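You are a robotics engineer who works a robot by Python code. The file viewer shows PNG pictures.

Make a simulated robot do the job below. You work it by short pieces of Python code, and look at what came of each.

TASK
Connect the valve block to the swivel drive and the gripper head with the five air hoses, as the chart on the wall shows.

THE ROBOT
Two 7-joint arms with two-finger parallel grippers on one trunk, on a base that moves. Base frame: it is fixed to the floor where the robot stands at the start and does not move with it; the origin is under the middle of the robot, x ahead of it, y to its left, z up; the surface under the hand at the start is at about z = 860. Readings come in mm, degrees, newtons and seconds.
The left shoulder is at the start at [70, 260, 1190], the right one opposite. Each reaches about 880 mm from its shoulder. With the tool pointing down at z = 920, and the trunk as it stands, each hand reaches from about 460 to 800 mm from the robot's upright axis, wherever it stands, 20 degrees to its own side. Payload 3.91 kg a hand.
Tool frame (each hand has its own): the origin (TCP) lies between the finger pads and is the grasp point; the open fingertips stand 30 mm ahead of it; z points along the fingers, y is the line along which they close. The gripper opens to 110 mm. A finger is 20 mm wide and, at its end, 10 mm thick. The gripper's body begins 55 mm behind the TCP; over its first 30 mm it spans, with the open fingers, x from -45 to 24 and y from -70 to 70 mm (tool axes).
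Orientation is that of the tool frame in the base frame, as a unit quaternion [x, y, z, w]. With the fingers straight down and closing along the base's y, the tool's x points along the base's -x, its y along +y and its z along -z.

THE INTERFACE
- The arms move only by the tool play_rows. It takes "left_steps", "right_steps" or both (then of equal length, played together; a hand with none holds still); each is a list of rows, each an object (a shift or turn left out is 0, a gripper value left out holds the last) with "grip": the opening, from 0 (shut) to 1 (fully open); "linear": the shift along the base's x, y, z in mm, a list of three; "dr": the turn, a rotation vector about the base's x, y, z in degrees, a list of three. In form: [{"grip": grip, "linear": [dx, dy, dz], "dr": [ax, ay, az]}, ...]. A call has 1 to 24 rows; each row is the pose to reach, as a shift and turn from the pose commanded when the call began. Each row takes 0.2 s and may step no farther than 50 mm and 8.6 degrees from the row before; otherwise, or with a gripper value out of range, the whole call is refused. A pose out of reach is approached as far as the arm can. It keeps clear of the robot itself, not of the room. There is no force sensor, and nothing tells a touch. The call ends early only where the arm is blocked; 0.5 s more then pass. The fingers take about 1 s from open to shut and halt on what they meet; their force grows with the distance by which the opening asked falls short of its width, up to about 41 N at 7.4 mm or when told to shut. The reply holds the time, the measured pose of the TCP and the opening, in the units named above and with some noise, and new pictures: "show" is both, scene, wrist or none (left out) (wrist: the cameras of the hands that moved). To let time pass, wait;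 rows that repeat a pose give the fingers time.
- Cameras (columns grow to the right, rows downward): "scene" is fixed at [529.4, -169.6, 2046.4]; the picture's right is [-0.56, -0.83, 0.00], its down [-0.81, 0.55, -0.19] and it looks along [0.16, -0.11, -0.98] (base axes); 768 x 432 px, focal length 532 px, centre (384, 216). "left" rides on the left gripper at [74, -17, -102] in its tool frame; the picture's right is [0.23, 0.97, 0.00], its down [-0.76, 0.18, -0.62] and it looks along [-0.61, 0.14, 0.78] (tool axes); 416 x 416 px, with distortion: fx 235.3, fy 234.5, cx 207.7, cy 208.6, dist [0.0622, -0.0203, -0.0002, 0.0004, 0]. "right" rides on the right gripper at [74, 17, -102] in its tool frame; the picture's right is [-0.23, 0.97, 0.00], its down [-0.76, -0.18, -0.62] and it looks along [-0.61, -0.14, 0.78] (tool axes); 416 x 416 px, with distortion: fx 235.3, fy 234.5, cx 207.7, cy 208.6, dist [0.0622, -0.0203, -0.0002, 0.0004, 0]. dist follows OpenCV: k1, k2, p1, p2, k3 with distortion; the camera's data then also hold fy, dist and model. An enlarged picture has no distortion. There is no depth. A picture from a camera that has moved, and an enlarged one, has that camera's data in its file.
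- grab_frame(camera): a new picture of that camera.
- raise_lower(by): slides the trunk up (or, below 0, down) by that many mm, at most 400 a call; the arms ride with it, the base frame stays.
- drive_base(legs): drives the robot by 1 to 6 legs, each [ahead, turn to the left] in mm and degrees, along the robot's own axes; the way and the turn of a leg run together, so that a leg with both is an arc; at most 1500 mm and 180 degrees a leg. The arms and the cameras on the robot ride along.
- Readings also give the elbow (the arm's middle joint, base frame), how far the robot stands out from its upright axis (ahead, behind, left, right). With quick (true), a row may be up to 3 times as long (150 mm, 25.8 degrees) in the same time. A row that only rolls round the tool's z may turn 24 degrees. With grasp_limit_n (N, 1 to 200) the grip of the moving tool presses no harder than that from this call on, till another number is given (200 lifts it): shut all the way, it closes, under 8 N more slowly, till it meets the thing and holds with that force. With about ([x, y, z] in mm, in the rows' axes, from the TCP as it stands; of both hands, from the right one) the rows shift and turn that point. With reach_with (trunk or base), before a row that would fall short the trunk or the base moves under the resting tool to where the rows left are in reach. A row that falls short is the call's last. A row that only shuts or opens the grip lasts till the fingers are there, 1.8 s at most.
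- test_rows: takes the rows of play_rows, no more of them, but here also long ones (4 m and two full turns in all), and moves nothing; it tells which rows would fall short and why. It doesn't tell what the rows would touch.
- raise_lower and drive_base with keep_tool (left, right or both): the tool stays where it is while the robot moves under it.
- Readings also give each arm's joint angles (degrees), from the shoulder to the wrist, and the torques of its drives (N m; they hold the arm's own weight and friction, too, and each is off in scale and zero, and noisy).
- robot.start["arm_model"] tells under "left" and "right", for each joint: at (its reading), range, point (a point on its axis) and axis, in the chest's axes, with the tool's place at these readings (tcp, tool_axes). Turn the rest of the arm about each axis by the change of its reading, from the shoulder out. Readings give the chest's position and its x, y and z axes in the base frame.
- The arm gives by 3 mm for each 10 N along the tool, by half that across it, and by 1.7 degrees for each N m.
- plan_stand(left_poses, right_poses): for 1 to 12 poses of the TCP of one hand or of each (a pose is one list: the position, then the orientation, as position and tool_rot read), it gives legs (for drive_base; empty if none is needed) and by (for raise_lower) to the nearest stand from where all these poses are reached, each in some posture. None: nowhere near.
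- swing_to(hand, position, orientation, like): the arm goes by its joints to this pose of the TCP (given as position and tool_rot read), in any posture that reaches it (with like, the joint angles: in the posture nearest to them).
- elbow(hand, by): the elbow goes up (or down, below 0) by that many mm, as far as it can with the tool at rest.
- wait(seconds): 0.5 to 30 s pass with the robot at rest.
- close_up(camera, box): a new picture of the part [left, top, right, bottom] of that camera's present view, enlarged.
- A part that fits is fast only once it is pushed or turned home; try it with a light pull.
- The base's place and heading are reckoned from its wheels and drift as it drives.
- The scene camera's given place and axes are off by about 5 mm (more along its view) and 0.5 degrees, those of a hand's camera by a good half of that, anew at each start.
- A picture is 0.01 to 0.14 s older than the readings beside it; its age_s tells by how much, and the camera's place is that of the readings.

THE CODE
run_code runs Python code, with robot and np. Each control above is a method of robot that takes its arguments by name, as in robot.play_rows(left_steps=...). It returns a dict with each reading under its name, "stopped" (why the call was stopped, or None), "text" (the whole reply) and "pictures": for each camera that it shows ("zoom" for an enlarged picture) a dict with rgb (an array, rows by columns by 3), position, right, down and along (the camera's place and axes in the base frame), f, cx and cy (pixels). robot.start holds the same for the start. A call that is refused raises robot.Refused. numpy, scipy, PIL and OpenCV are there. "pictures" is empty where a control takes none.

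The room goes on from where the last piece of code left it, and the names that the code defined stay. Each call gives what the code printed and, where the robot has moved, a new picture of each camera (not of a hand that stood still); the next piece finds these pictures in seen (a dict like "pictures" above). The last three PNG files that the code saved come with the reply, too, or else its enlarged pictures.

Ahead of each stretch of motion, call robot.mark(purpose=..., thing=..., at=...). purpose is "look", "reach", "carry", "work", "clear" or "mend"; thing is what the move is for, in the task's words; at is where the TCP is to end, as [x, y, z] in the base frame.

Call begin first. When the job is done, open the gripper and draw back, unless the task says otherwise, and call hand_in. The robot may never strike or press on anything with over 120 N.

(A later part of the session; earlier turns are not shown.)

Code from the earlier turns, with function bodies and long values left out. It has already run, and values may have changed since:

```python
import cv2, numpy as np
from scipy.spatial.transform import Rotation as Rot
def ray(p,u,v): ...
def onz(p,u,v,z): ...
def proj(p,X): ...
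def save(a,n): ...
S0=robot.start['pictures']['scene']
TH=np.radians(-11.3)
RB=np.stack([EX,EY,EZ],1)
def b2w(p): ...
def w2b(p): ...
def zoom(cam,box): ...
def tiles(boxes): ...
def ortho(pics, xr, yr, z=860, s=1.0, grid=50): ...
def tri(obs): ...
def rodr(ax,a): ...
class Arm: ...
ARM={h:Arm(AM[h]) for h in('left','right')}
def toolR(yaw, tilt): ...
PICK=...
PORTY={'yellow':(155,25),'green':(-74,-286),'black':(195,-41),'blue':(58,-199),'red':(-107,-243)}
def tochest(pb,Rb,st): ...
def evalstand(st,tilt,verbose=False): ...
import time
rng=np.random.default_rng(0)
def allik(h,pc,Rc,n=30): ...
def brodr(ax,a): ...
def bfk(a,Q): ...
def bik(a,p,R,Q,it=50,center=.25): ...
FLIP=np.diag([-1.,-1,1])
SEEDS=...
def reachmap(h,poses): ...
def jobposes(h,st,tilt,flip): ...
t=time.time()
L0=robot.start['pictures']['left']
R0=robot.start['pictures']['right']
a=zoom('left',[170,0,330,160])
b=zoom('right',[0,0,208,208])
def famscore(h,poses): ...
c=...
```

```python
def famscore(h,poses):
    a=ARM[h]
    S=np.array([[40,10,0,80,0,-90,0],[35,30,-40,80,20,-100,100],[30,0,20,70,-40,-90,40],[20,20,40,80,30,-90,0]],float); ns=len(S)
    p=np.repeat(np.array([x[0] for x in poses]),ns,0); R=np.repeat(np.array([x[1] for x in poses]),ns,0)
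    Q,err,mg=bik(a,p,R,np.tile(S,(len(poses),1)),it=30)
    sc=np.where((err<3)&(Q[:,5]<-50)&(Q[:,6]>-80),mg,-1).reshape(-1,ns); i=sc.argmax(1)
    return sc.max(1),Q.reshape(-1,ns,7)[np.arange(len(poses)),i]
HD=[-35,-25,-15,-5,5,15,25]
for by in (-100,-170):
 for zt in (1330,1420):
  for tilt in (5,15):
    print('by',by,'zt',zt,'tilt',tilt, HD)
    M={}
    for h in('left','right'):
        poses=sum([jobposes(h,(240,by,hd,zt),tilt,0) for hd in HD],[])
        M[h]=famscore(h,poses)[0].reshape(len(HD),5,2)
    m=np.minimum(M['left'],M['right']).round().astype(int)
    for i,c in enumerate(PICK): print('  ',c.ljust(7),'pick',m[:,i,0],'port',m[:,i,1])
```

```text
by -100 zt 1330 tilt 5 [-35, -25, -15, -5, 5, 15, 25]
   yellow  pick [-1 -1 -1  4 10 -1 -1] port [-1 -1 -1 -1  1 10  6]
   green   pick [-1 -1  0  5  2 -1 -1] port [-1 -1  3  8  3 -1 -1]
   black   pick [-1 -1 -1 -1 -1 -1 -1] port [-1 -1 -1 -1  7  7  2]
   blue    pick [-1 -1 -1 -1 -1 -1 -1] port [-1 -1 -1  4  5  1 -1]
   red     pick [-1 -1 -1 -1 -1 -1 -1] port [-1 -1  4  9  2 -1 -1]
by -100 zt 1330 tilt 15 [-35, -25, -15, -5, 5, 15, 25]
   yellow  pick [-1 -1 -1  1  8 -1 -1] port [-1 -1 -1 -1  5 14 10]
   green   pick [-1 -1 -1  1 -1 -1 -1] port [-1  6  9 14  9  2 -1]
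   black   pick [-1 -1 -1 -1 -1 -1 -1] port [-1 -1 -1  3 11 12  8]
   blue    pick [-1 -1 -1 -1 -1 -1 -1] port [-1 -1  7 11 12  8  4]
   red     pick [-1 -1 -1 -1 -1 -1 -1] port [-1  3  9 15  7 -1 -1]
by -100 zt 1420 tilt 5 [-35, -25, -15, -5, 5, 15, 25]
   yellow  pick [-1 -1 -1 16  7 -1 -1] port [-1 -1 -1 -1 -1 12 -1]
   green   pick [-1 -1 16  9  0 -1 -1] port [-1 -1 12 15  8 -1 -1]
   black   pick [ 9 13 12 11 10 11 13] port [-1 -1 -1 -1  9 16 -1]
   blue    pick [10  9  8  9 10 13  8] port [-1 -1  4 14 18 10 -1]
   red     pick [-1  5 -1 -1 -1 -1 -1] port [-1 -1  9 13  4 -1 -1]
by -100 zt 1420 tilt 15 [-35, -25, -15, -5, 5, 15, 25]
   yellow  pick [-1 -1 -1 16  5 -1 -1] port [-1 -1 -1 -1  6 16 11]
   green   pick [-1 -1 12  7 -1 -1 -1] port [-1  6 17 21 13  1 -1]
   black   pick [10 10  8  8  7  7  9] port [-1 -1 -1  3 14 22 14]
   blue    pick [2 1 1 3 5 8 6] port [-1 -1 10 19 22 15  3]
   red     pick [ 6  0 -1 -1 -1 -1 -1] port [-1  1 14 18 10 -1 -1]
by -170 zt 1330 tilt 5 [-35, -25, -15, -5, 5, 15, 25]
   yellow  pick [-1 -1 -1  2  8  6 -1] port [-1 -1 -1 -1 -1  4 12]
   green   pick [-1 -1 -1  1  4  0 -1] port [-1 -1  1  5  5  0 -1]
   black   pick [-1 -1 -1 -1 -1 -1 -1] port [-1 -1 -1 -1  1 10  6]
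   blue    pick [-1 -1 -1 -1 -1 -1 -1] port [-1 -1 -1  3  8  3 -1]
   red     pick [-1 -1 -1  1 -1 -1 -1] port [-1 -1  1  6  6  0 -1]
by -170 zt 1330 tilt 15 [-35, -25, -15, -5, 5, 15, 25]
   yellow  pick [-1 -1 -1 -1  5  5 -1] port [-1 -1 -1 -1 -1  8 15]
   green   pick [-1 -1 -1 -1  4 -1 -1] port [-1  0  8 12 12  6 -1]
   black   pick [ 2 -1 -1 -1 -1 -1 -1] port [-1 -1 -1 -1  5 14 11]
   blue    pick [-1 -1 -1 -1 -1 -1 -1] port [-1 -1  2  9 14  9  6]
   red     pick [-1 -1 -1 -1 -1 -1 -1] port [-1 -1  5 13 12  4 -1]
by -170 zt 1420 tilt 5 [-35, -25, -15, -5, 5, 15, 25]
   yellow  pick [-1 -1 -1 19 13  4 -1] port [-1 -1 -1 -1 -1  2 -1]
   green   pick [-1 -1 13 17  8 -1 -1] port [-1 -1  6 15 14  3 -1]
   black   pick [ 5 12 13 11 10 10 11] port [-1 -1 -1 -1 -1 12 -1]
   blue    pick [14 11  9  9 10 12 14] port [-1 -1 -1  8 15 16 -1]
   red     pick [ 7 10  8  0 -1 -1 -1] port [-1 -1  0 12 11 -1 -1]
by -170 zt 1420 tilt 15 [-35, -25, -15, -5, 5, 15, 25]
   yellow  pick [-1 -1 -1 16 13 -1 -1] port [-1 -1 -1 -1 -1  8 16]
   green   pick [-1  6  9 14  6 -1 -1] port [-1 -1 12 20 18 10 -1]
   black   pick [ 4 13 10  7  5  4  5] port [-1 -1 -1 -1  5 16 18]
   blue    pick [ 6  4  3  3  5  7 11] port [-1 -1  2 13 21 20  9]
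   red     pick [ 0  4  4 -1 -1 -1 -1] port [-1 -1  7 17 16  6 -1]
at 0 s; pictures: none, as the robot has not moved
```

```python
def famscore(h,poses):
    a=ARM[h]
    S=np.array([[40,10,0,80,-40,-90,-120],[100,20,-110,90,-70,10,-30],[90,20,-110,90,-70,-10,90],[60,30,-70,80,-60,-50,-40],[60,40,-80,80,-60,-40,60]],float); ns=len(S)
    p=np.repeat(np.array([x[0] for x in poses]),ns,0); R=np.repeat(np.array([x[1] for x in poses]),ns,0)
    Q,err,mg=bik(a,p,R,np.tile(S,(len(poses),1)),it=30)
    sc=np.where((err<3)&(Q[:,2]<-50),mg,-1).reshape(-1,ns); i=sc.argmax(1)
    return sc.max(1),Q.reshape(-1,ns,7)[np.arange(len(poses)),i]
HD=[-35,-25,-15,-5,5,15,25]
for bx,by in ((240,-100),(240,-170),(180,-130)):
 for zt in (1250,1380):
  for tilt in (10,):
    print('b',bx,by,'zt',zt,'tilt',tilt, HD)
    M={}
    for h in('left','right'):
        poses=sum([jobposes(h,(bx,by,hd,zt),tilt,1) for hd in HD],[])
        M[h]=famscore(h,poses)[0].reshape(len(HD),5,2)
    m=np.minimum(M['left'],M['right']).round().astype(int)
    for i,c in enumerate(PICK): print('  ',c.ljust(7),'pick',m[:,i,0],'port',m[:,i,1])
z=zoom('scene',[520,195,700,325])
```

```text
b 240 -100 zt 1250 tilt 10 [-35, -25, -15, -5, 5, 15, 25]
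   yellow  pick [-1 -1 -1 12 10 -1 -1] port [-1 -1 -1 -1  4 16 12]
   green   pick [-1 14 13 12 -1 -1 -1] port [-1  4 17 18 15 -1 -1]
   black   pick [-1 -1  6 12 13  7 -1] port [-1 -1 -1 -1 16 17 16]
   blue    pick [-1  8 13 10  7  3 -1] port [-1 -1 10 18 18 16 -1]
   red     pick [13  1 -1 -1 -1 -1 -1] port [-1 -1 16 17 10 -1 -1]
b 240 -100 zt 1380 tilt 10 [-35, -25, -15, -5, 5, 15, 25]
   yellow  pick [-1 -1 -1  9 -1 -1 -1] port [-1 -1 -1 -1 -1 18  2]
   green   pick [-1 -1 13  9 -1 -1 -1] port [-1 -1 19 21 13 -1 -1]
   black   pick [ 5 12 14 14 14 13 13] port [-1 -1 -1 -1 14 20  6]
   blue    pick [12 13 13 13 11  4  6] port [-1 -1  7 22 22 15 -1]
   red     pick [ 9 -1 -1 -1 -1 -1 -1] port [-1 -1 14 20  7 -1 -1]
b 240 -170 zt 1250 tilt 10 [-35, -25, -15, -5, 5, 15, 25]
   yellow  pick [-1 -1 -1 12 12  3 -1] port [-1 -1 -1 -1 -1  6 15]
   green   pick [-1 11 13 13  9 -1 -1] port [-1 -1 13 18 18 10 -1]
   black   pick [-1  0  6 10 13 12  3] port [-1 -1 -1 -1  3 16 16]
   blue    pick [-1 -1  8 12  9  2 -1] port [-1 -1 -1 15 18 17  9]
   red     pick [15 10  0 -1 -1 -1 -1] port [-1 -1  6 18 18  5 -1]
b 240 -170 zt 1380 tilt 10 [-35, -25, -15, -5, 5, 15, 25]
   yellow  pick [-1 -1 -1 14 12 -1 -1] port [-1 -1 -1 -1 -1 -1  8]
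   green   pick [-1 -1 14 13  6 -1 -1] port [-1 -1  9 22 22  6 -1]
   black   pick [ 4  7 12 13 14 13 13] port [-1 -1 -1 -1 -1 17  6]
   blue    pick [12 12 13 13 13 11  5] port [-1 -1 -1 13 21 21 -1]
   red     pick [13 10  4 -1 -1 -1 -1] port [-1 -1  4 20 18  3 -1]
b 180 -130 zt 1250 tilt 10 [-35, -25, -15, -5, 5, 15, 25]
   yellow  pick [-1 -1 -1 -1  2 -1 -1] port [-1 -1 -1 -1 -1  7 -1]
   green   pick [-1 -1 10 11 -1 -1 -1] port [-1 -1  4 18 11 -1 -1]
   black   pick [-1  6 10 12 14 12 10] port [-1 -1 -1 -1  1 16 -1]
   blue    pick [ 4 13 14 12 10  6 -1] port [-1 -1 -1 14 18  9 -1]
   red     pick [14  8 -1 -1 -1 -1 -1] port [-1 -1 -1 17  4 -1 -1]
b 180 -130 zt 1380 tilt 10 [-35, -25, -15, -5, 5, 15, 25]
   yellow  pick [-1 -1 -1 -1 -1 -1 -1] port [-1 -1 -1 -1 -1 -1 -1]
   green   pick [-1 -1 -1  3 -1 -1 -1] port [-1 -1 -1 21  1 -1 -1]
   black   pick [-1  7 13 14 15 14 13] port [-1 -1 -1 -1 -1 -1 -1]
   blue    pick [13 14 14 14 12  6  4] port [-1 -1 -1  3 23 -1 -1]
   red     pick [-1  7 -1 -1 -1 -1 -1] port [-1 -1 -1 15 -1 -1 -1]
at 0 s; pictures: 027_zoom.png
```

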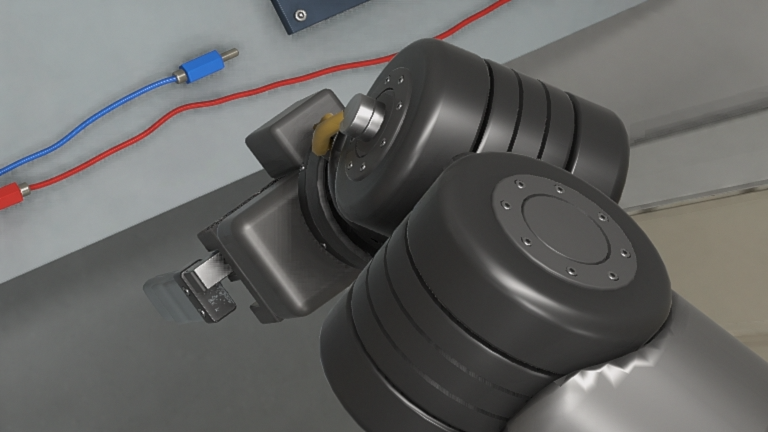

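```python
for (u,v),zz in [((262,322),1289),((205,238),1289),((150,280),1204),((290,128),1350),((246,140),1350),((330,92),1350)]:
    print((u,v),onz(z,u,v,zz)-np.array([438,-457,1234]))
r=robot.grab_frame(camera='right'); print(r.keys()); print(r['text'])
A=[]
for i in range(8):
    r=robot.grab_frame(camera='right'); p=r['pictures']['right']; A.append(np.r_[p['position'],np.array(p['along'])*57.3])
print(np.array(A)); print(np.std(A,0))
```

```text
(262, 322) [-29.39  46.34  55.  ]
(205, 238) [12.52 44.46 55.  ]
(150, 280) [  2.57  50.99 -30.  ]
(290, 128) [ 34.53   9.11 116.  ]
(246, 140) [ 40.59  26.6  116.  ]
(330, 92) [ 36.99 -13.17 116.  ]
dict_keys(['stopped', 'text', 'taken', 'pictures'])
taken
[[ 363.   -441.9  1335.2    34.75   -8.11  -44.84]
 [ 363.   -441.9  1335.2    34.75   -8.11  -44.84]
 [ 363.   -441.9  1335.2    34.75   -8.11  -44.84]
 [ 363.   -441.9  1335.2    34.75   -8.11  -44.84]
 [ 363.   -441.9  1335.2    34.75   -8.11  -44.84]
 [ 363.   -441.9  1335.2    34.75   -8.11  -44.84]
 [ 363.   -441.9  1335.2    34.75   -8.11  -44.84]
 [ 363.   -441.9  1335.2    34.75   -8.11  -44.84]]
[0. 0. 0. 0. 0. 0.]
at 0 s; pictures: none, as the robot has not moved
```

```python
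print('post foot',w2b(onz(L0,250,112,0)), w2b(onz(L0,255,113,0)))
for u,v in [(0,425),(100,400),(222,372),(0,160),(168,228)]:
    print((u,v),[w2b(onz(S0,u,v,zz)).round(0) for zz in (600,900,1200,1500)])
def swivelscan(h,pb,Rb,st,n=200):
    a=ARM[h]; pc,Rc=tochest(pb,Rb,st)
    Q0=a.rng[:,0]+rng.random((n,7))*(a.rng[:,1]-a.rng[:,0])
    Q,err,mg=bik(a,pc,Rc,Q0,it=50,center=0)
    ok=err<2; Q=Q[ok]; mg=mg[ok]
    P=bfk(a,Q)[2]; Rz=Rot.from_euler('z',st[2],degrees=True).as_matrix()
    Pb=P@Rz.T+np.array([st[0],st[1],st[3]])
    o=np.argsort(Pb[:,3,2]); last=-1e9
    for i in o:
        if Pb[i,3,2]-last>25: last=Pb[i,3,2]; print('   ',Q[i].round(0),round(mg[i]),'elbow',Pb[i,3].round(0),'j5',Pb[i,4].round(0))
def grasp_pose(pl,yaw,tilt,d=25):
    R=toolR(yaw,tilt)@FLIP; return np.array(pl,float)-d*R[:,2],R
for st in [(240,-110,14,1280),(240,-110,12,1400)]:
    print(st); swivelscan('left',*grasp_pose((838,195,905),0,10),st,500)
    print(' pick'); swivelscan('left',*grasp_pose((640,142,868),90,10),st,500)
```

```text
post foot [581.41 346.59   0.  ] [574.87 373.95   0.  ]
(0, 425) [array([689., 954., 600.]), array([660., 743., 900.]), array([ 632.,  532., 1200.]), array([ 604.,  321., 1500.])]
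(100, 400) [array([647., 698., 600.]), array([628., 541., 900.]), array([ 608.,  383., 1200.]), array([ 588.,  225., 1500.])]
(222, 372) [array([590., 383., 600.]), array([582., 291., 900.]), array([ 574.,  198., 1200.]), array([ 566.,  106., 1500.])]
(0, 160) [array([1379.,  766.,  600.]), array([1208.,  594.,  900.]), array([1036.,  422., 1200.]), array([ 865.,  250., 1500.])]
(168, 228) [array([1009.,  391.,  600.]), array([914., 297., 900.]), array([ 819.,  203., 1200.]), array([ 725.,  109., 1500.])]
(240, -110, 14, 1280)
    [  39.   -6.  -10.   76.    6. -106.  172.] 0 elbow [ 510.  177. 1009.] j5 [ 732.  185. 1083.]
    [  45.   -3.  -29.   68.   59. -109.  134.] 6 elbow [ 532.  195. 1034.] j5 [ 755.  143. 1083.]
    [  51.   -3.  -37.   58.   83. -113.  115.] 1 elbow [ 552.  195. 1059.] j5 [ 776.  131. 1081.]
    [ 74.  13. -71.  58. -84. -26. -66.] 0 elbow [ 582.  305. 1184.] j5 [ 802.  226. 1188.]
    [ 79.  14. -84.  61. -78. -16. -61.] 6 elbow [ 586.  311. 1209.] j5 [ 798.  214. 1192.]
    [ 85.  14. -99.  64. -71.  -6. -54.] 13 elbow [ 590.  311. 1240.] j5 [ 792.  202. 1194.]
    [  90.   13. -112.   67.  -62.    2.  -48.] 22 elbow [ 595.  306. 1269.] j5 [ 786.  193. 1193.]
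    [  96.   10. -128.   71.  -50.   10.  -39.] 19 elbow [ 600.  291. 1303.] j5 [ 777.  187. 1190.]
    [ 101.    6. -141.   73.  -38.   15.  -30.] 6 elbow [ 605.  271. 1329.] j5 [ 771.  185. 1188.]
 pick
    [  83.   14. -107.  105.  -84.  -14.   79.] 0 elbow [ 590.  308. 1223.] j5 [ 658.   95. 1155.]
    [  88.   12. -115.  106.  -76.  -11.   80.] 8 elbow [ 597.  299. 1252.] j5 [ 654.   94. 1155.]
    [  92.   10. -122.  107.  -69.   -8.   82.] 15 elbow [ 602.  287. 1277.] j5 [ 651.   93. 1156.]
    [  97.    6. -130.  108.  -61.   -6.   84.] 17 elbow [ 608.  268. 1305.] j5 [ 648.   92. 1156.]
    [ 101.    2. -138.  109.  -51.   -3.   87.] 9 elbow [ 612.  242. 1332.] j5 [ 644.   91. 1156.]
(240, -110, 12, 1400)
    [ 34.  -5.  -7.  64.   4. -88. 172.] 0 elbow [ 491.  170. 1103.] j5 [ 725.  184. 1106.]
    [  40.    1.   -7.   55.  -52.  -82. -135.] 24 elbow [ 514.  218. 1129.] j5 [ 746.  249. 1118.]
    [ 43. -17.   6.  50.  64. -73. 109.] 6 elbow [ 540.  111. 1155.] j5 [ 773.  125. 1135.]
    [ 48. -21.  22.  46.  70. -60.  95.] 2 elbow [ 558.   94. 1181.] j5 [ 788.  128. 1154.]
    [ 57.  12. -53.  46. -71. -43. -90.] 13 elbow [ 561.  277. 1211.] j5 [ 791.  248. 1172.]
    [ 63.  13. -71.  47. -68. -30. -80.] 16 elbow [ 573.  284. 1236.] j5 [ 795.  233. 1184.]
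    [ 69.  13. -89.  50. -64. -17. -70.] 20 elbow [ 585.  287. 1264.] j5 [ 795.  216. 1191.]
    [  75.   12. -107.   53.  -56.   -6.  -59.] 28 elbow [ 596.  285. 1292.] j5 [ 791.  202. 1193.]
    [  80.   10. -123.   57.  -47.    3.  -48.] 24 elbow [ 606.  276. 1319.] j5 [ 785.  192. 1193.]
    [ 85. -23. 138.  60.  37.   9.  29.] 0 elbow [ 626.  108. 1344.] j5 [ 777.  201. 1190.]
 pick
    [   9.    0.  -19.   97.  -23. -108.  -62.] 7 elbow [ 344.  170. 1031.] j5 [ 575.  143. 1063.]
    [  22.   12.  -57.   93.   56. -111. -104.] 4 elbow [ 394.  246. 1058.] j5 [ 570.   92. 1049.]
    [ 61.  16. -96.  88. -84. -32.  62.] 0 elbow [ 556.  300. 1218.] j5 [ 676.  112. 1148.]
    [  67.   15. -107.   89.  -77.  -26.   65.] 7 elbow [ 573.  297. 1246.] j5 [ 671.  107. 1151.]
    [  74.   12. -119.   91.  -68.  -20.   70.] 16 elbow [ 592.  284. 1280.] j5 [ 665.  101. 1153.]
    [  79.    8. -130.   93.  -59.  -16.   74.] 17 elbow [ 607.  265. 1309.] j5 [ 660.   97. 1154.]
    [  84.    4. -139.   94.  -51.  -12.   79.] 8 elbow [ 619.  241. 1334.] j5 [ 655.   95. 1155.]
at 0 s; pictures: none, as the robot has not moved
```

```python
def swivelscan(h,pb,Rb,st,n=400):
    a=ARM[h]; pc,Rc=tochest(pb,Rb,st)
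    Q0=a.rng[:,0]+rng.random((n,7))*(a.rng[:,1]-a.rng[:,0]); Q0[:,2]=-60-rng.random(n)*85; Q0[:,4]=-60
    Q,err,mg=bik(a,pc,Rc,Q0,it=50,center=0)
    ok=(err<2)&(Q[:,2]<-50)&(mg>3); Q=Q[ok]; mg=mg[ok]
    if not len(Q): print('   none'); return
    P=bfk(a,Q)[2]; Rz=Rot.from_euler('z',st[2],degrees=True).as_matrix()
    Pb=P@Rz.T+np.array([st[0],st[1],st[3]])
    o=np.argsort(Pb[:,3,2]); last=-1e9
    for i in o:
        if Pb[i,3,2]-last>40: last=Pb[i,3,2]; print('   ',Q[i].round(0),round(mg[i]),'elbow',Pb[i,3].round(0))
for by in (-150,-180):
  for hd in (0,12,22):
    st=(240,by,hd,1280)
    print(st,'portA'); swivelscan('left',*grasp_pose((838,195,905),0,10),st)
    print(' pick'); swivelscan('left',*grasp_pose((640,142,868),90,10),st)
    print(' right V2'); swivelscan('right',*grasp_pose((840,25,905),0,10),st)
print('door floor',[w2b(onz(R0,u,v,0)).round(0) for u,v in((83,5),(100,50))])
```

```text
(240, -150, 0, 1280) portA
    [ 74.  41. -79.  82. -80. -18. -53.] 4 elbow [ 604.  338. 1204.]
    [ 84.  42. -98.  85. -70. -10. -48.] 14 elbow [ 611.  339. 1245.]
    [  94.   39. -116.   87.  -59.   -3.  -42.] 25 elbow [ 620.  329. 1285.]
    [ 102.   35. -135.   89.  -46.    2.  -35.] 12 elbow [ 631.  308. 1327.]
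 pick
    [  84.   36. -112.  121.  -81.  -18.   86.] 3 elbow [ 630.  310. 1236.]
    [  92.   32. -125.  122.  -69.  -16.   87.] 15 elbow [ 644.  291. 1276.]
    [ 101.   26. -141.  122.  -55.  -14.   89.] 6 elbow [ 658.  256. 1321.]
 right V2
   none
(240, -150, 12, 1280) portA
    [ 76.  21. -78.  62. -81. -19. -65.] 3 elbow [ 579.  299. 1198.]
    [ 84.  21. -97.  66. -71.  -7. -58.] 13 elbow [ 585.  301. 1238.]
    [  92.   19. -116.   70.  -59.    4.  -49.] 25 elbow [ 592.  293. 1279.]
    [ 100.   15. -136.   74.  -43.   12.  -38.] 11 elbow [ 600.  271. 1319.]
 pick
    [  85.   21. -110.  109.  -81.  -14.   76.] 3 elbow [ 583.  303. 1235.]
    [  92.   18. -122.  110.  -69.  -10.   78.] 15 elbow [ 595.  286. 1276.]
    [  99.   13. -135.  111.  -57.   -7.   81.] 12 elbow [ 606.  258. 1316.]
 right V2
    [ 73. -18. -57.  25. -81. -49. -46.] 3 elbow [ 667. -181. 1193.]
    [  83.  -19. -101.   34.  -75.   -5.  -25.] 4 elbow [ 669. -171. 1233.]
(240, -150, 22, 1280) portA
    [ 73.   1. -56.  33. -81. -38. -91.] 3 elbow [ 555.  236. 1185.]
    [ 82.   2. -92.  41. -73.  -7. -74.] 11 elbow [ 561.  243. 1225.]
    [  90.    1. -119.   51.  -58.   12.  -57.] 24 elbow [ 566.  242. 1266.]
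 pick
    [  84.    9. -108.   97.  -81.  -12.   67.] 3 elbow [ 543.  289. 1233.]
    [  91.    6. -120.   99.  -69.   -6.   70.] 15 elbow [ 553.  273. 1274.]
    [  99.    1. -133.  100.  -56.   -1.   75.] 14 elbow [ 563.  244. 1316.]
 right V2
    [ 82.   1. -93.  58. -81. -15. -11.] 3 elbow [ 740. -200. 1226.]
    [  90.   -1. -113.   64.  -69.    0.   -1.] 15 elbow [ 739. -191. 1269.]
    [  98.   -5. -131.   69.  -54.   12.   10.] 16 elbow [ 728. -172. 1310.]
(240, -180, 0, 1280) portA
    [ 73.  44. -76.  80. -81. -18. -58.] 3 elbow [ 592.  322. 1200.]
    [ 83.  45. -95.  83. -71. -10. -53.] 13 elbow [ 599.  324. 1240.]
    [  93.   43. -115.   85.  -60.   -3.  -47.] 24 elbow [ 608.  316. 1282.]
    [ 102.   38. -134.   87.  -47.    3.  -40.] 13 elbow [ 619.  296. 1322.]
 pick
    [  84.   41. -111.  121.  -81.  -19.   81.] 3 elbow [ 611.  308. 1236.]
    [  93.   38. -125.  122.  -69.  -17.   82.] 15 elbow [ 626.  291. 1276.]
    [ 100.   31. -140.  122.  -57.  -15.   84.] 7 elbow [ 642.  261. 1317.]
 right V2
   none
(240, -180, 12, 1280) portA
    [ 75.  23. -75.  60. -81. -20. -70.] 3 elbow [ 571.  281. 1196.]
    [ 83.  24. -96.  64. -71.  -6. -62.] 13 elbow [ 576.  285. 1236.]
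    [  92.   22. -116.   68.  -59.    4.  -53.] 25 elbow [ 584.  278. 1276.]
    [ 100.   17. -137.   72.  -42.   14.  -41.] 10 elbow [ 593.  255. 1319.]
 pick
    [  84.   26. -109.  108.  -81.  -15.   72.] 3 elbow [ 568.  298. 1234.]
    [  93.   22. -123.  110.  -68.  -11.   74.] 16 elbow [ 582.  280. 1280.]
    [ 100.   17. -136.  111.  -56.   -8.   77.] 11 elbow [ 595.  251. 1320.]
 right V2
   none
(240, -180, 22, 1280) portA
    [ 73.   2. -52.  30. -80. -40. -98.] 4 elbow [ 552.  217. 1186.]
    [ 82.   4. -93.  39. -72.  -4. -78.] 12 elbow [ 558.  223. 1227.]
    [  90.    3. -121.   49.  -57.   15.  -59.] 26 elbow [ 562.  223. 1267.]
 pick
    [  84.   13. -107.   97.  -81.  -13.   62.] 3 elbow [ 530.  282. 1231.]
    [  91.   10. -120.   99.  -70.   -7.   66.] 14 elbow [ 541.  268. 1271.]
    [  98.    5. -133.  100.  -57.   -2.   70.] 14 elbow [ 553.  241. 1313.]
 right V2
    [ 81.  -5. -91.  47. -81. -16. -16.] 3 elbow [ 720. -195. 1222.]
    [  89.   -7. -114.   54.  -69.    3.   -5.] 15 elbow [ 720. -188. 1263.]
    [  97.  -11. -135.   61.  -52.   17.   10.] 12 elbow [ 708. -172. 1305.]
door floor [array([ 395., -883.,    0.]), array([ 549., -864.,    0.])]
at 0 s; pictures: none, as the robot has not moved
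```

```python
import pickle
ST={'r':robot.start}
def upd(r):
    if 'left_position' in r: ST['r']=r
    if r.get('stopped'): print('STOPPED:',r['stopped'])
    return r
def pose(h):
    r=ST['r']; return w2b(r[h+'_position']), RB.T@Rot.from_quat(r[h+'_tool_rot']).as_matrix()
def stand():
    r=ST['r']; x,y,hd=r['robot x, y, heading']; b=w2b([x,y,0]); return (b[0],b[1],hd-np.degrees(TH),r['chest position'][2])
def report():
    r=ST['r']; print('t',r['time_s'],'stand',np.round(stand(),1))
    for h in('left','right'):
        p,R=pose(h); e=Rot.from_matrix(R@FLIP@np.diag([-1.,1,-1])).as_euler('ZYX',degrees=True)
        print(h,p.round(1),'yaw,tilt,roll',(e*[1,-1,1]).round(1),'grip',r[h+'_gripper_width'],'q',np.round(r[h+'_joint angles']).astype(int),'elbow',w2b(r[h+'_elbow']).round(0))
# views at the start, for calibration
VIEWS=[]
def shot(cam,boxes,tag):
    out=[zoom(cam,b) for b in boxes]
    v=dict(tag=tag,cam=cam,pics=out,r=ST['r'],pose=(pose(cam) if cam!='scene' else None)); VIEWS.append(v); return v
# postures for the ride, planned in the chest frame
st=(240,-165,0,1280)
tg={}
for h,pl,yw,q0 in (('left',(765,-15,1130),97,[100,0,-120,85,-60,0,100]),('right',(775,-440,1130),-84,[100,10,-120,85,-60,0,70])):
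    p,R=grasp_pose(pl,yw,8); pc,Rc=tochest(p,R,st)
    Q,err,mg=bik(ARM[h],pc,Rc,np.array([q0],float),it=60); print(h,pc,Q.round(),err,mg,ARM[h].fk(Q[0],True)[2][3])
    tg[h]=(pc+[0,0,1280],Rc,Q[0])
    p,R=grasp_pose((*PICK['yellow'][h=='right'][:2],868),yw,8); pc,Rc=tochest(p,R,st)
    Q,err,mg=bik(ARM[h],pc,Rc,Q,it=60); print('   pick',pc,Q.round(),err,mg,ARM[h].fk(Q[0],True)[2][3])
```

```text
left [ 525.42  146.55 -125.24] [[ 126.   10. -123.   97.  -70.   32.   87.]] [0.] [14.28] [385.07 297.95 208.32]
   pick [ 565.42  133.55 -387.24] [[  89.    6. -118.   73.  -70.    5.   75.]] [0.] [13.77] [448.87 270.69 -20.28]
right [ 534.64 -271.54 -125.24] [[ 127.   25. -127.  101.  -73.   26.   62.]] [0.] [10.75] [ 361.62 -398.49  199.74]
   pick [ 631.64 -314.54 -387.24] [[  86.   21. -114.   58.  -71.    4.   33.]] [0.] [13.47] [ 430.81 -372.04  -36.15]
at 0 s; pictures: none, as the robot has not moved
```

```python
robot.mark(purpose='reach',thing='yellow air hose',at=b2w((805,-28,893)).tolist())
r=upd(robot.raise_lower(by=90))
for h in('left','right'):
    p,R,q=tg[h]
    try:
        r=upd(robot.swing_to(hand=h,position=p.tolist(),orientation=Rot.from_matrix(R).as_quat().tolist(),like=q.tolist()))
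    except robot.Refused as e: print('refused',h,e); break
print(r['text']); report()
```

```text
time_s: 12.2
left_position: [526.5, 145.1, 1155.0]
left_tool_rot: [0.661, 0.748, 0.044, -0.053]
left_gripper_width: 110.1
left_joint angles: [125.5, 10.0, -121.7, 96.4, -70.8, 32.1, 86.8]
left_joint torques: [20.59, 1.9, 5.15, -3.36, -0.51, -0.01, -0.07]
left_elbow: [387.1, 300.5, 1482.9]
right_position: [535.2, -272.2, 1153.8]
right_tool_rot: [0.742, -0.667, 0.052, 0.045]
right_gripper_width: 110.2
right_joint angles: [128.2, 24.9, -127.9, 101.4, -71.8, 25.9, 62.1]
right_joint torques: [18.67, -1.5, 5.02, -3.45, -0.35, 0.22, 0.11]
right_elbow: [358.8, -397.1, 1482.1]
trunk travel left (down, up): [-790.0, 150.0]
robot x, y, heading: [-1.2, -0.8, -0.1]
stands out: [606.0, 284.0, 370.0, 476.0]
chest position: [1.2, 1.2, 1280.1]
chest axes: [[1.0, 0.0, -0.0004], [0.0, 1.0, 0.0002], [0.0004, -0.0002, 1.0]]
t 12.2 stand [  -1.    -1.    11.2 1280.1]
left [ 487.9  245.5 1155. ] yaw,tilt,roll [108.3   7.9   0.2] grip 110.1 q [ 126   10 -122   96  -71   32   87] elbow [ 321.  371. 1483.]
right [ 578.2 -162.1 1153.8] yaw,tilt,roll [-72.6   7.9   0.1] grip 110.2 q [ 128   25 -128  101  -72   26   62] elbow [ 430. -319. 1482.]
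at 12 s; pictures: scene, right, left
```

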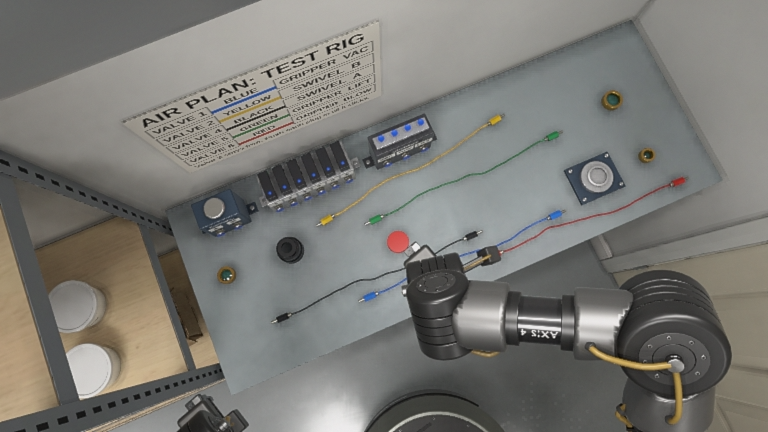

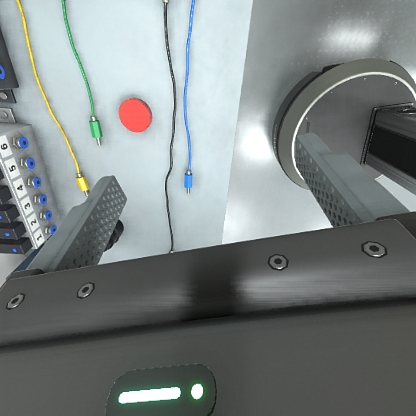

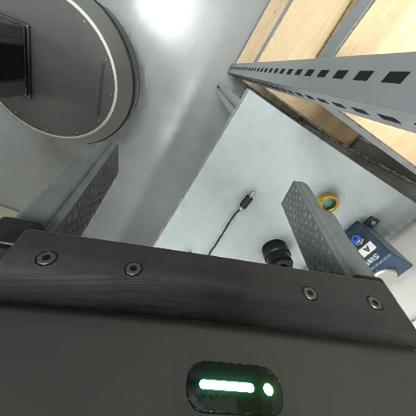

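```python
PY={'A':195,'B':155,'V1':58,'V2':25,'V3':-8,'V4':-41,'V5':-74,'V6':-107,'VAC':-199,'BLOW':-243,'LIFT':-286}
FE={k:dict(kind='ring',col='blue',p=np.array([854.,y,907.]),yaw=0.) for k,y in PY.items()}
for c in PICK:
    for i,s in enumerate('LR'):
        x,y,yw=PICK[c][i]; FE[c+s]=dict(kind='hex',col=c,p=np.array([x-1.,y+(1 if y>-62 else 2),867.]),yaw=float(yw))
def fullpic(cam):
    return robot.grab_frame(camera=cam)['pictures'][cam]
def zoomat(cam,full,pb,half=35):
    u,v=proj(full,b2w(pb))[0]; H,W=full['rgb'].shape[:2]
    if (b2w(pb)-full['position'])@full['along']<20: return None
    if not(4<u<W-4 and 4<v<H-4): return None
    hw,hh=(half,half) if cam!='scene' else (64,36)
    u=int(np.clip(u,hw,W-hw)); v=int(np.clip(v,hh,H-hh))
    return zoom(cam,[u-hw,v-hh,u+hw,v+hh])
t=time.time()
fr=fullpic('right'); fl=fullpic('left')
a=zoomat('right',fr,FE['V4']['p']); b=zoomat('right',fr,FE['greenL']['p']); c=zoomat('left',fl,FE['A']['p']); d=zoomat('left',fl,FE['blackL']['p'])
print(time.time()-t)
save(np.vstack([np.hstack([a['rgb'],b['rgb']]),np.hstack([c['rgb'],d['rgb']])]),'v.png')
for z_,n in((a,'V4'),(b,'greenL'),(c,'A'),(d,'blackL')): print(n,proj(z_,b2w(FE[n]['p'])),z_['f'],z_['cx'],z_['cy'],z_['along'],z_['position'])
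print(fr['along'],fr['position'])
```

```text
4.784475564956665
V4 [[208.99 210.81]] 1420.9 1193.4 383.5 [ 0.09  0.51 -0.86] [ 522.5 -334.  1264.6]
greenL [[208.89 208.72]] 1417.7 849.9 703.5 [ 0.09  0.51 -0.86] [ 522.5 -334.  1264.6]
A [[213.67 210.99]] 1416.1 -634.2 9.3 [ 0.2  -0.47 -0.86] [ 502.1  202.5 1265.5]
blackL [[210.56 213.22]] 1395.7 5.7 241.1 [ 0.2  -0.47 -0.86] [ 502.1  202.5 1265.5]
[ 0.09  0.51 -0.86] [ 522.5 -334.  1264.6]
at 12 s; pictures: v.png
```

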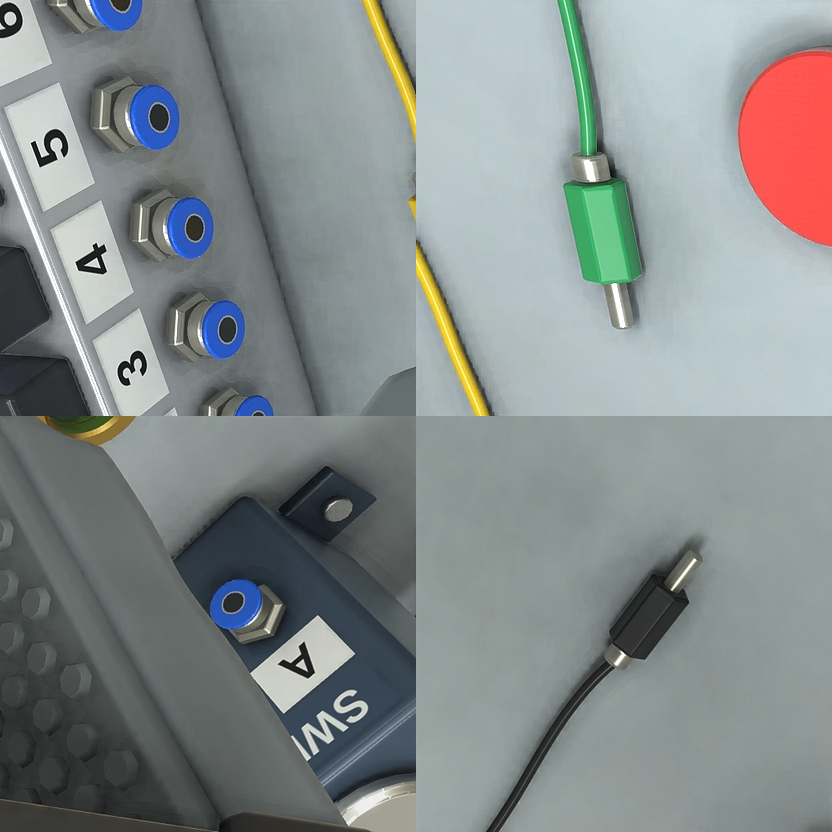

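```python
def score(rgb,col):
    a=cv2.GaussianBlur(rgb.astype(np.float32),(0,0),0.8); R,G,B=a[...,0],a[...,1],a[...,2]
    if col=='blue': return (B-np.maximum(R,G*0.9))
    if col=='green': return G-np.maximum(R,B*0.9)
    if col=='yellow': return np.minimum(R,G*1.2)-B
    if col=='red': return R-np.maximum(G,B)
    if col=='black': return np.percentile(a.mean(2),70)-a.mean(2)
DIM=dict(rr=8.5,rt=2.5,hl=26.,hr=8.)
def axisR(yaw,pitch=0,roll=0): return Rot.from_euler('ZYX',[yaw,-pitch,roll],degrees=True).as_matrix()
def verts(kind,p,R,D=None):
    D=D or DIM
    if kind=='ring':
        a=np.linspace(0,2*np.pi,48,endpoint=False); c=np.stack([0*a,D['rr']*np.cos(a),D['rr']*np.sin(a)],1); V=np.vstack([c,c+[D['rt'],0,0]])   # p = centre of the front face
    else:
        a=np.arange(6)*np.pi/3; c=np.stack([0*a,D['hr']*np.cos(a),D['hr']*np.sin(a)],1); V=np.vstack([c-[D['hl']/2,0,0],c+[D['hl']/2,0,0]])
    return p+V@R.T
def detect(z,f,maxd=None):
    s=score(z['rgb'],f['col']); V=proj(z,verts(f['kind'],f['p'],axisR(f['yaw']))@RB.T)
    c0=V.mean(0); A0=cv2.contourArea(cv2.convexHull(V.astype(np.float32)))
    thr={'blue':62,'green':28,'yellow':45,'red':50,'black':0}[f['col']]
    if f['col']=='black': thr=0.55*np.percentile(z['rgb'].mean(2),70)
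    m=(s>thr).astype(np.uint8)
    if f['kind']=='hex':
        k=max(3,int(np.sqrt(A0)/4.5)|1); m=cv2.morphologyEx(m,cv2.MORPH_CLOSE,np.ones((3,3),np.uint8))
        if f['col']=='black':
            mo=cv2.morphologyEx(m,cv2.MORPH_OPEN,cv2.getStructuringElement(cv2.MORPH_ELLIPSE,(k+4,k+4))); m=m&cv2.dilate(mo,np.ones((5,5),np.uint8))
    n,lab,stt,cen=cv2.connectedComponentsWithStats(m); best=None
    for i in range(1,n):
        if stt[i,4]<0.25*A0: continue
        pts=np.argwhere(lab==i)[:,::-1].astype(np.float32); hull=cv2.convexHull(pts)[:,0]; A=cv2.contourArea(hull)
        d=np.linalg.norm(cen[i]-c0)
        if 0.6<A/A0<1.5 and d<(maxd or 0.9*np.sqrt(A0)+12) and (best is None or d<best[0]): best=(d,hull,A/A0,stt[i])
    if best is None: return None
    x,y,w,h=best[3][:4]; H,W=m.shape
    if x<1 or y<1 or x+w>W-1 or y+h>H-1: return None
    return dict(hull=best[1]+0.5,ratio=best[2],off=best[0])
OBS=[]; NST=[0]
def look(cam,names,tag,show=True):
    full=fullpic(cam); ims=[]; vid=(tag,cam)
    global OBS; OBS=[o for o in OBS if not(o['vid']==vid and o['n'] in names)]
    for n in names:
        z=zoomat(cam,full,FE[n]['p'])
        if z is None: continue
        d=detect(z,FE[n]); im=z['rgb'].copy()
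        V=proj(z,verts(FE[n]['kind'],FE[n]['p'],axisR(FE[n]['yaw']))@RB.T); c=V.mean(0)
        if d:
            OBS.append(dict(n=n,vid=vid,cam=cam,stand=NST[0],z={k:v for k,v in z.items() if k!='rgb'},rgb=z['rgb'],hull=d['hull'],ratio=d['ratio']))
            cv2.polylines(im,[np.int32(d['hull'])],True,(255,0,255),1); c=d['hull'].mean(0)
        else: continue
        hs=int(max(40,np.ptp(V,axis=0).max()*0.75)); cr=cv2.getRectSubPix(im,(2*hs,2*hs),(float(c[0]),float(c[1]))); cr=cv2.resize(cr,(160,160),interpolation=cv2.INTER_AREA)
        cv2.putText(cr,n+' %.2f'%d['ratio'],(2,12),0,.42,(255,255,255),1); ims.append(cr)
    return ims
def sheet(ims,name='v.png',w=8):
    if not ims: return
    ims=ims+[np.zeros_like(ims[0])]*((-len(ims))%w)
    save(np.vstack([np.hstack(ims[i:i+w]) for i in range(0,len(ims),w)]),name)
ims=look('scene',list(FE),'s0')+look('right',list(FE),'a')+look('left',list(FE),'a')
sheet(ims); print([(o['cam'],o['n']) for o in OBS])
```

```text
[('scene', 'A'), ('scene', 'B'), ('scene', 'V1'), ('scene', 'V2'), ('scene', 'V3'), ('scene', 'V4'), ('scene', 'V5'), ('scene', 'V6'), ('scene', 'VAC'), ('scene', 'BLOW'), ('scene', 'LIFT'), ('scene', 'yellowL'), ('scene', 'yellowR'), ('scene', 'greenL'), ('scene', 'greenR'), ('scene', 'blackL'), ('scene', 'blackR'), ('scene', 'blueL'), ('scene', 'blueR'), ('scene', 'redR'), ('right', 'V1'), ('right', 'V2'), ('right', 'V3'), ('right', 'V4'), ('right', 'V5'), ('right', 'V6'), ('right', 'yellowL'), ('right', 'greenL'), ('right', 'blueL'), ('left', 'A'), ('left', 'blackL')]
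at 12 s; pictures: v.png
```

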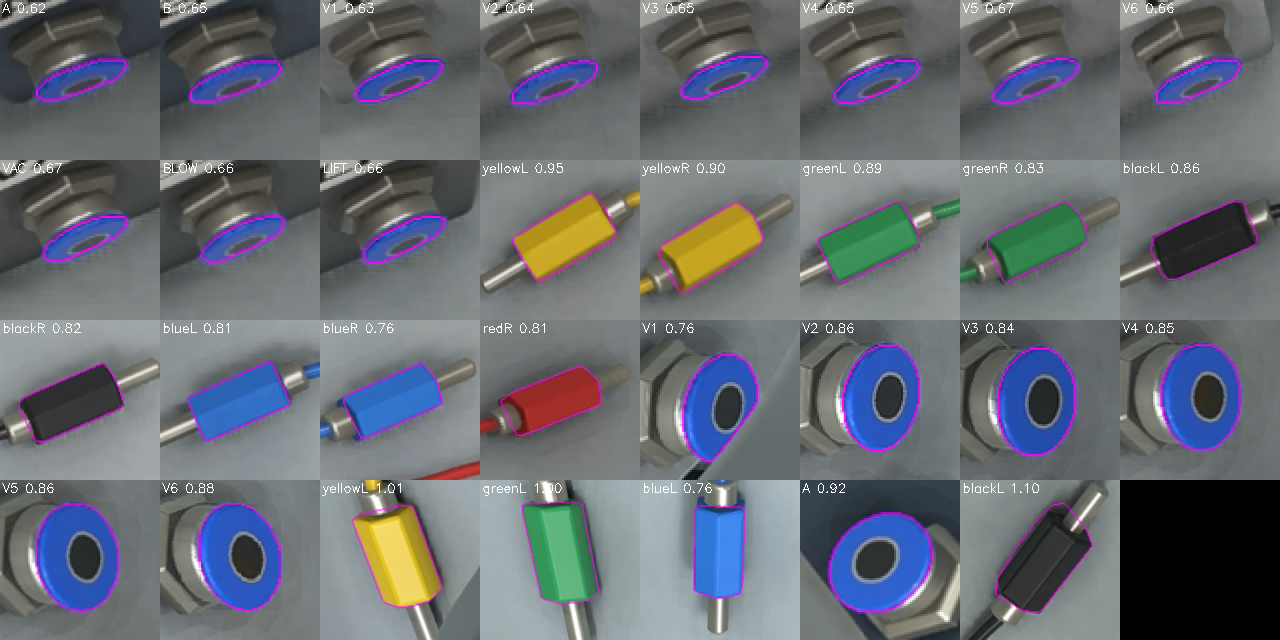

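```python
OBS=[o for o in OBS if not(o['cam']=='right' and o['n']=='V1')]
robot.mark(purpose='reach',thing='yellow air hose',at=b2w((805,-28,893)).tolist())
r=upd(robot.drive_base(legs=[[0,-56.2],[155,0],[146,45]])); NST[0]+=1
report()
```

```text
t 18.3 stand [ 244.5 -164.7    0.9 1279.4]
left [ 765.6  -11.3 1155.2] yaw,tilt,roll [98.1  8.1 -0.1] grip 110.1 q [ 126   10 -122   96  -71   32   87] elbow [ 625.  141. 1483.]
right [ 781.3 -428.2 1154.9] yaw,tilt,roll [-83.1   7.8  -0. ] grip 110.2 q [ 128   25 -128  101  -72   26   62] elbow [ 606. -558. 1485.]
at 18 s; pictures: scene, right, left
```

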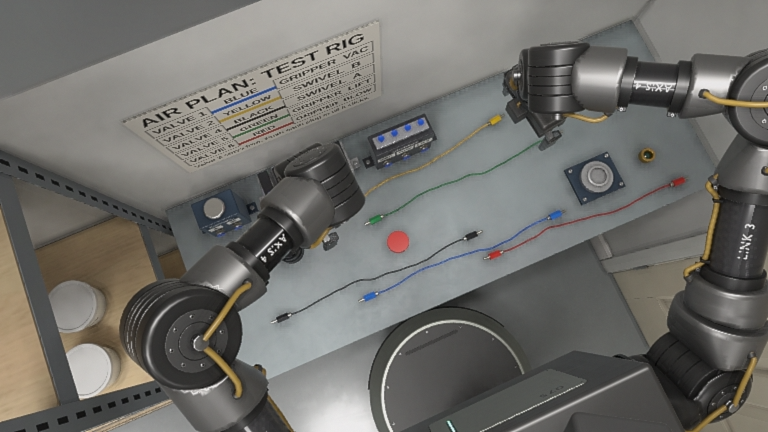

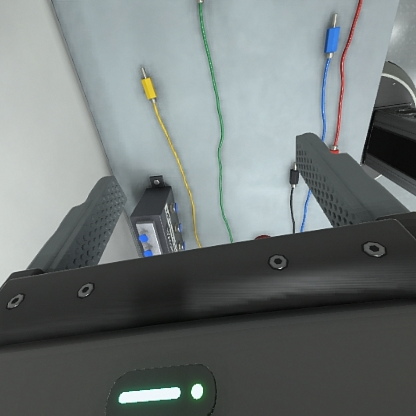

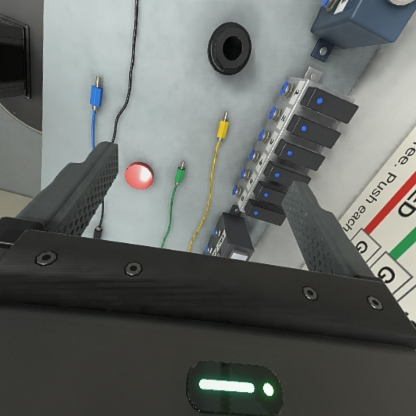

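```python
def detect(z,f,maxd=None,V=None):
    s=score(z['rgb'],f['col'])
    if V is None: V=proj(z,verts(f['kind'],f['p'],axisR(f['yaw']))@RB.T)
    c0=V.mean(0); A0=cv2.contourArea(cv2.convexHull(V.astype(np.float32)))
    thr={'blue':62,'green':35,'yellow':55,'red':50,'black':0}[f['col']]
    if f['col']=='black': thr=0.6*np.percentile(z['rgb'].mean(2),70)
    for it in range(2):
        m=(s>thr).astype(np.uint8)
        if f['kind']=='hex':
            k=max(3,int(np.sqrt(A0)/4.5)|1); m=cv2.morphologyEx(m,cv2.MORPH_CLOSE,np.ones((3,3),np.uint8))
            mo=cv2.morphologyEx(m,cv2.MORPH_OPEN,cv2.getStructuringElement(cv2.MORPH_ELLIPSE,(k,k))); m=m&cv2.dilate(mo,np.ones((5,5),np.uint8))
        n,lab,stt,cen=cv2.connectedComponentsWithStats(m); best=None
        for i in range(1,n):
            if stt[i,4]<0.2*A0: continue
            pts=np.argwhere(lab==i)[:,::-1].astype(np.float32); hull=cv2.convexHull(pts)[:,0]; A=cv2.contourArea(hull)
            d=np.linalg.norm(cen[i]-c0)
            if 0.5<A/A0<1.6 and d<(maxd or 1.0*np.sqrt(A0)+20) and (best is None or d<best[0]): best=(d,hull,A/A0,stt[i],i)
        if best is None: return None
        if it==0:
            mm=(lab==best[4]).astype(np.uint8); ring=(cv2.dilate(mm,np.ones((11,11),np.uint8))-cv2.dilate(mm,np.ones((7,7),np.uint8)))>0
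            fg=np.percentile(s[mm>0],40); bg=np.median(s[ring]); thr=bg+(0.62 if f['col']=='black' else 0.5)*(fg-bg)
    x,y,w,h=best[3][:4]; H,W=m.shape
    if x<1 or y<1 or x+w>W-1 or y+h>H-1: return None
    return dict(hull=best[1]+0.5,ratio=best[2],off=best[0])
CAL={'scene':np.zeros(6),'left':np.zeros(6),'right':np.zeros(6)}; STC={0:np.zeros(3)}; VN={}
PIV=np.array([750.,-100,0])
def stT(s,c=None):
    c=STC.get(s,np.zeros(3)) if c is None else c
    R=rodr((0,0,1),np.radians(c[2])); return R,PIV-R@PIV+np.array([c[0],c[1],0])
def campose(z,cam,cal=None,stc=None,vn=None,s=None):
    # true camera pose (bench frame): position and axes (columns right, down, along)
    C=RB.T@np.stack([z['right'],z['down'],z['along']],1); U,_,Vt=np.linalg.svd(C); C=U@Vt; o=w2b(z['position'])
    cal=CAL[cam] if cal is None else cal
    o=o+C@cal[:3]; C=C@Rot.from_rotvec(np.radians(cal[3:])).as_matrix()
    if cam!='scene':
        if vn is not None:
            piv=o+C@np.array([0,0,125.]); Rn=Rot.from_rotvec(np.radians(vn[3:])).as_matrix(); o=piv+Rn@(o-piv)+vn[:3]; C=Rn@C
        R,t=stT(NST[0] if s is None else s,stc); o=R@o+t; C=R@C
    return o,C
def fixed(z,cam,vid=None,s=None):
    o,C=campose(z,cam,vn=VN.get(vid),s=s); C=RB@C; d=dict(z); d.update(position=RB@o,right=C[:,0],down=C[:,1],along=C[:,2]); return d
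def look(cam,names,tag,maxd=None):
    full=fixed(fullpic(cam),cam); ims=[]; vid=(tag,cam)
    global OBS; OBS=[o for o in OBS if not(o['vid']==vid and o['n'] in names)]
    for n in names:
        z0=zoomat(cam,full,FE[n]['p'])
        if z0 is None: continue
        z=fixed(z0,cam,vid); d=detect(z,FE[n],maxd); im=z['rgb'].copy()
        if not d: continue
        V=proj(z,verts(FE[n]['kind'],FE[n]['p'],axisR(FE[n]['yaw']))@RB.T)
        OBS.append(dict(n=n,vid=vid,cam=cam,stand=NST[0],z={k:v for k,v in z0.items() if k!='rgb'},rgb=z['rgb'],hull=d['hull'],ratio=d['ratio']))
        cv2.polylines(im,[np.int32(d['hull'])],True,(255,0,255),1); c=(d['hull'].min(0)+d['hull'].max(0))/2
        hs=int(max(40,np.ptp(V,axis=0).max()*0.75)); cr=cv2.getRectSubPix(im,(2*hs,2*hs),(float(c[0]),float(c[1]))); cr=cv2.resize(cr,(160,160),interpolation=cv2.INTER_AREA)
        cv2.putText(cr,cam[0]+' '+n+' %.2f'%d['ratio'],(2,12),0,.42,(255,255,255),1); ims.append(cr)
    return ims
for o in OBS:
    d=detect(dict(o['z'],rgb=o['rgb']),FE[o['n']])
    if d: o['hull']=d['hull']
    else: print('lost',o['vid'],o['n'])
ims=look('right',list(FE),'b')+look('left',list(FE),'b')+look('scene',['redL'],'s0')
sheet(ims)
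```

```text
at 18 s; pictures: v.png
```

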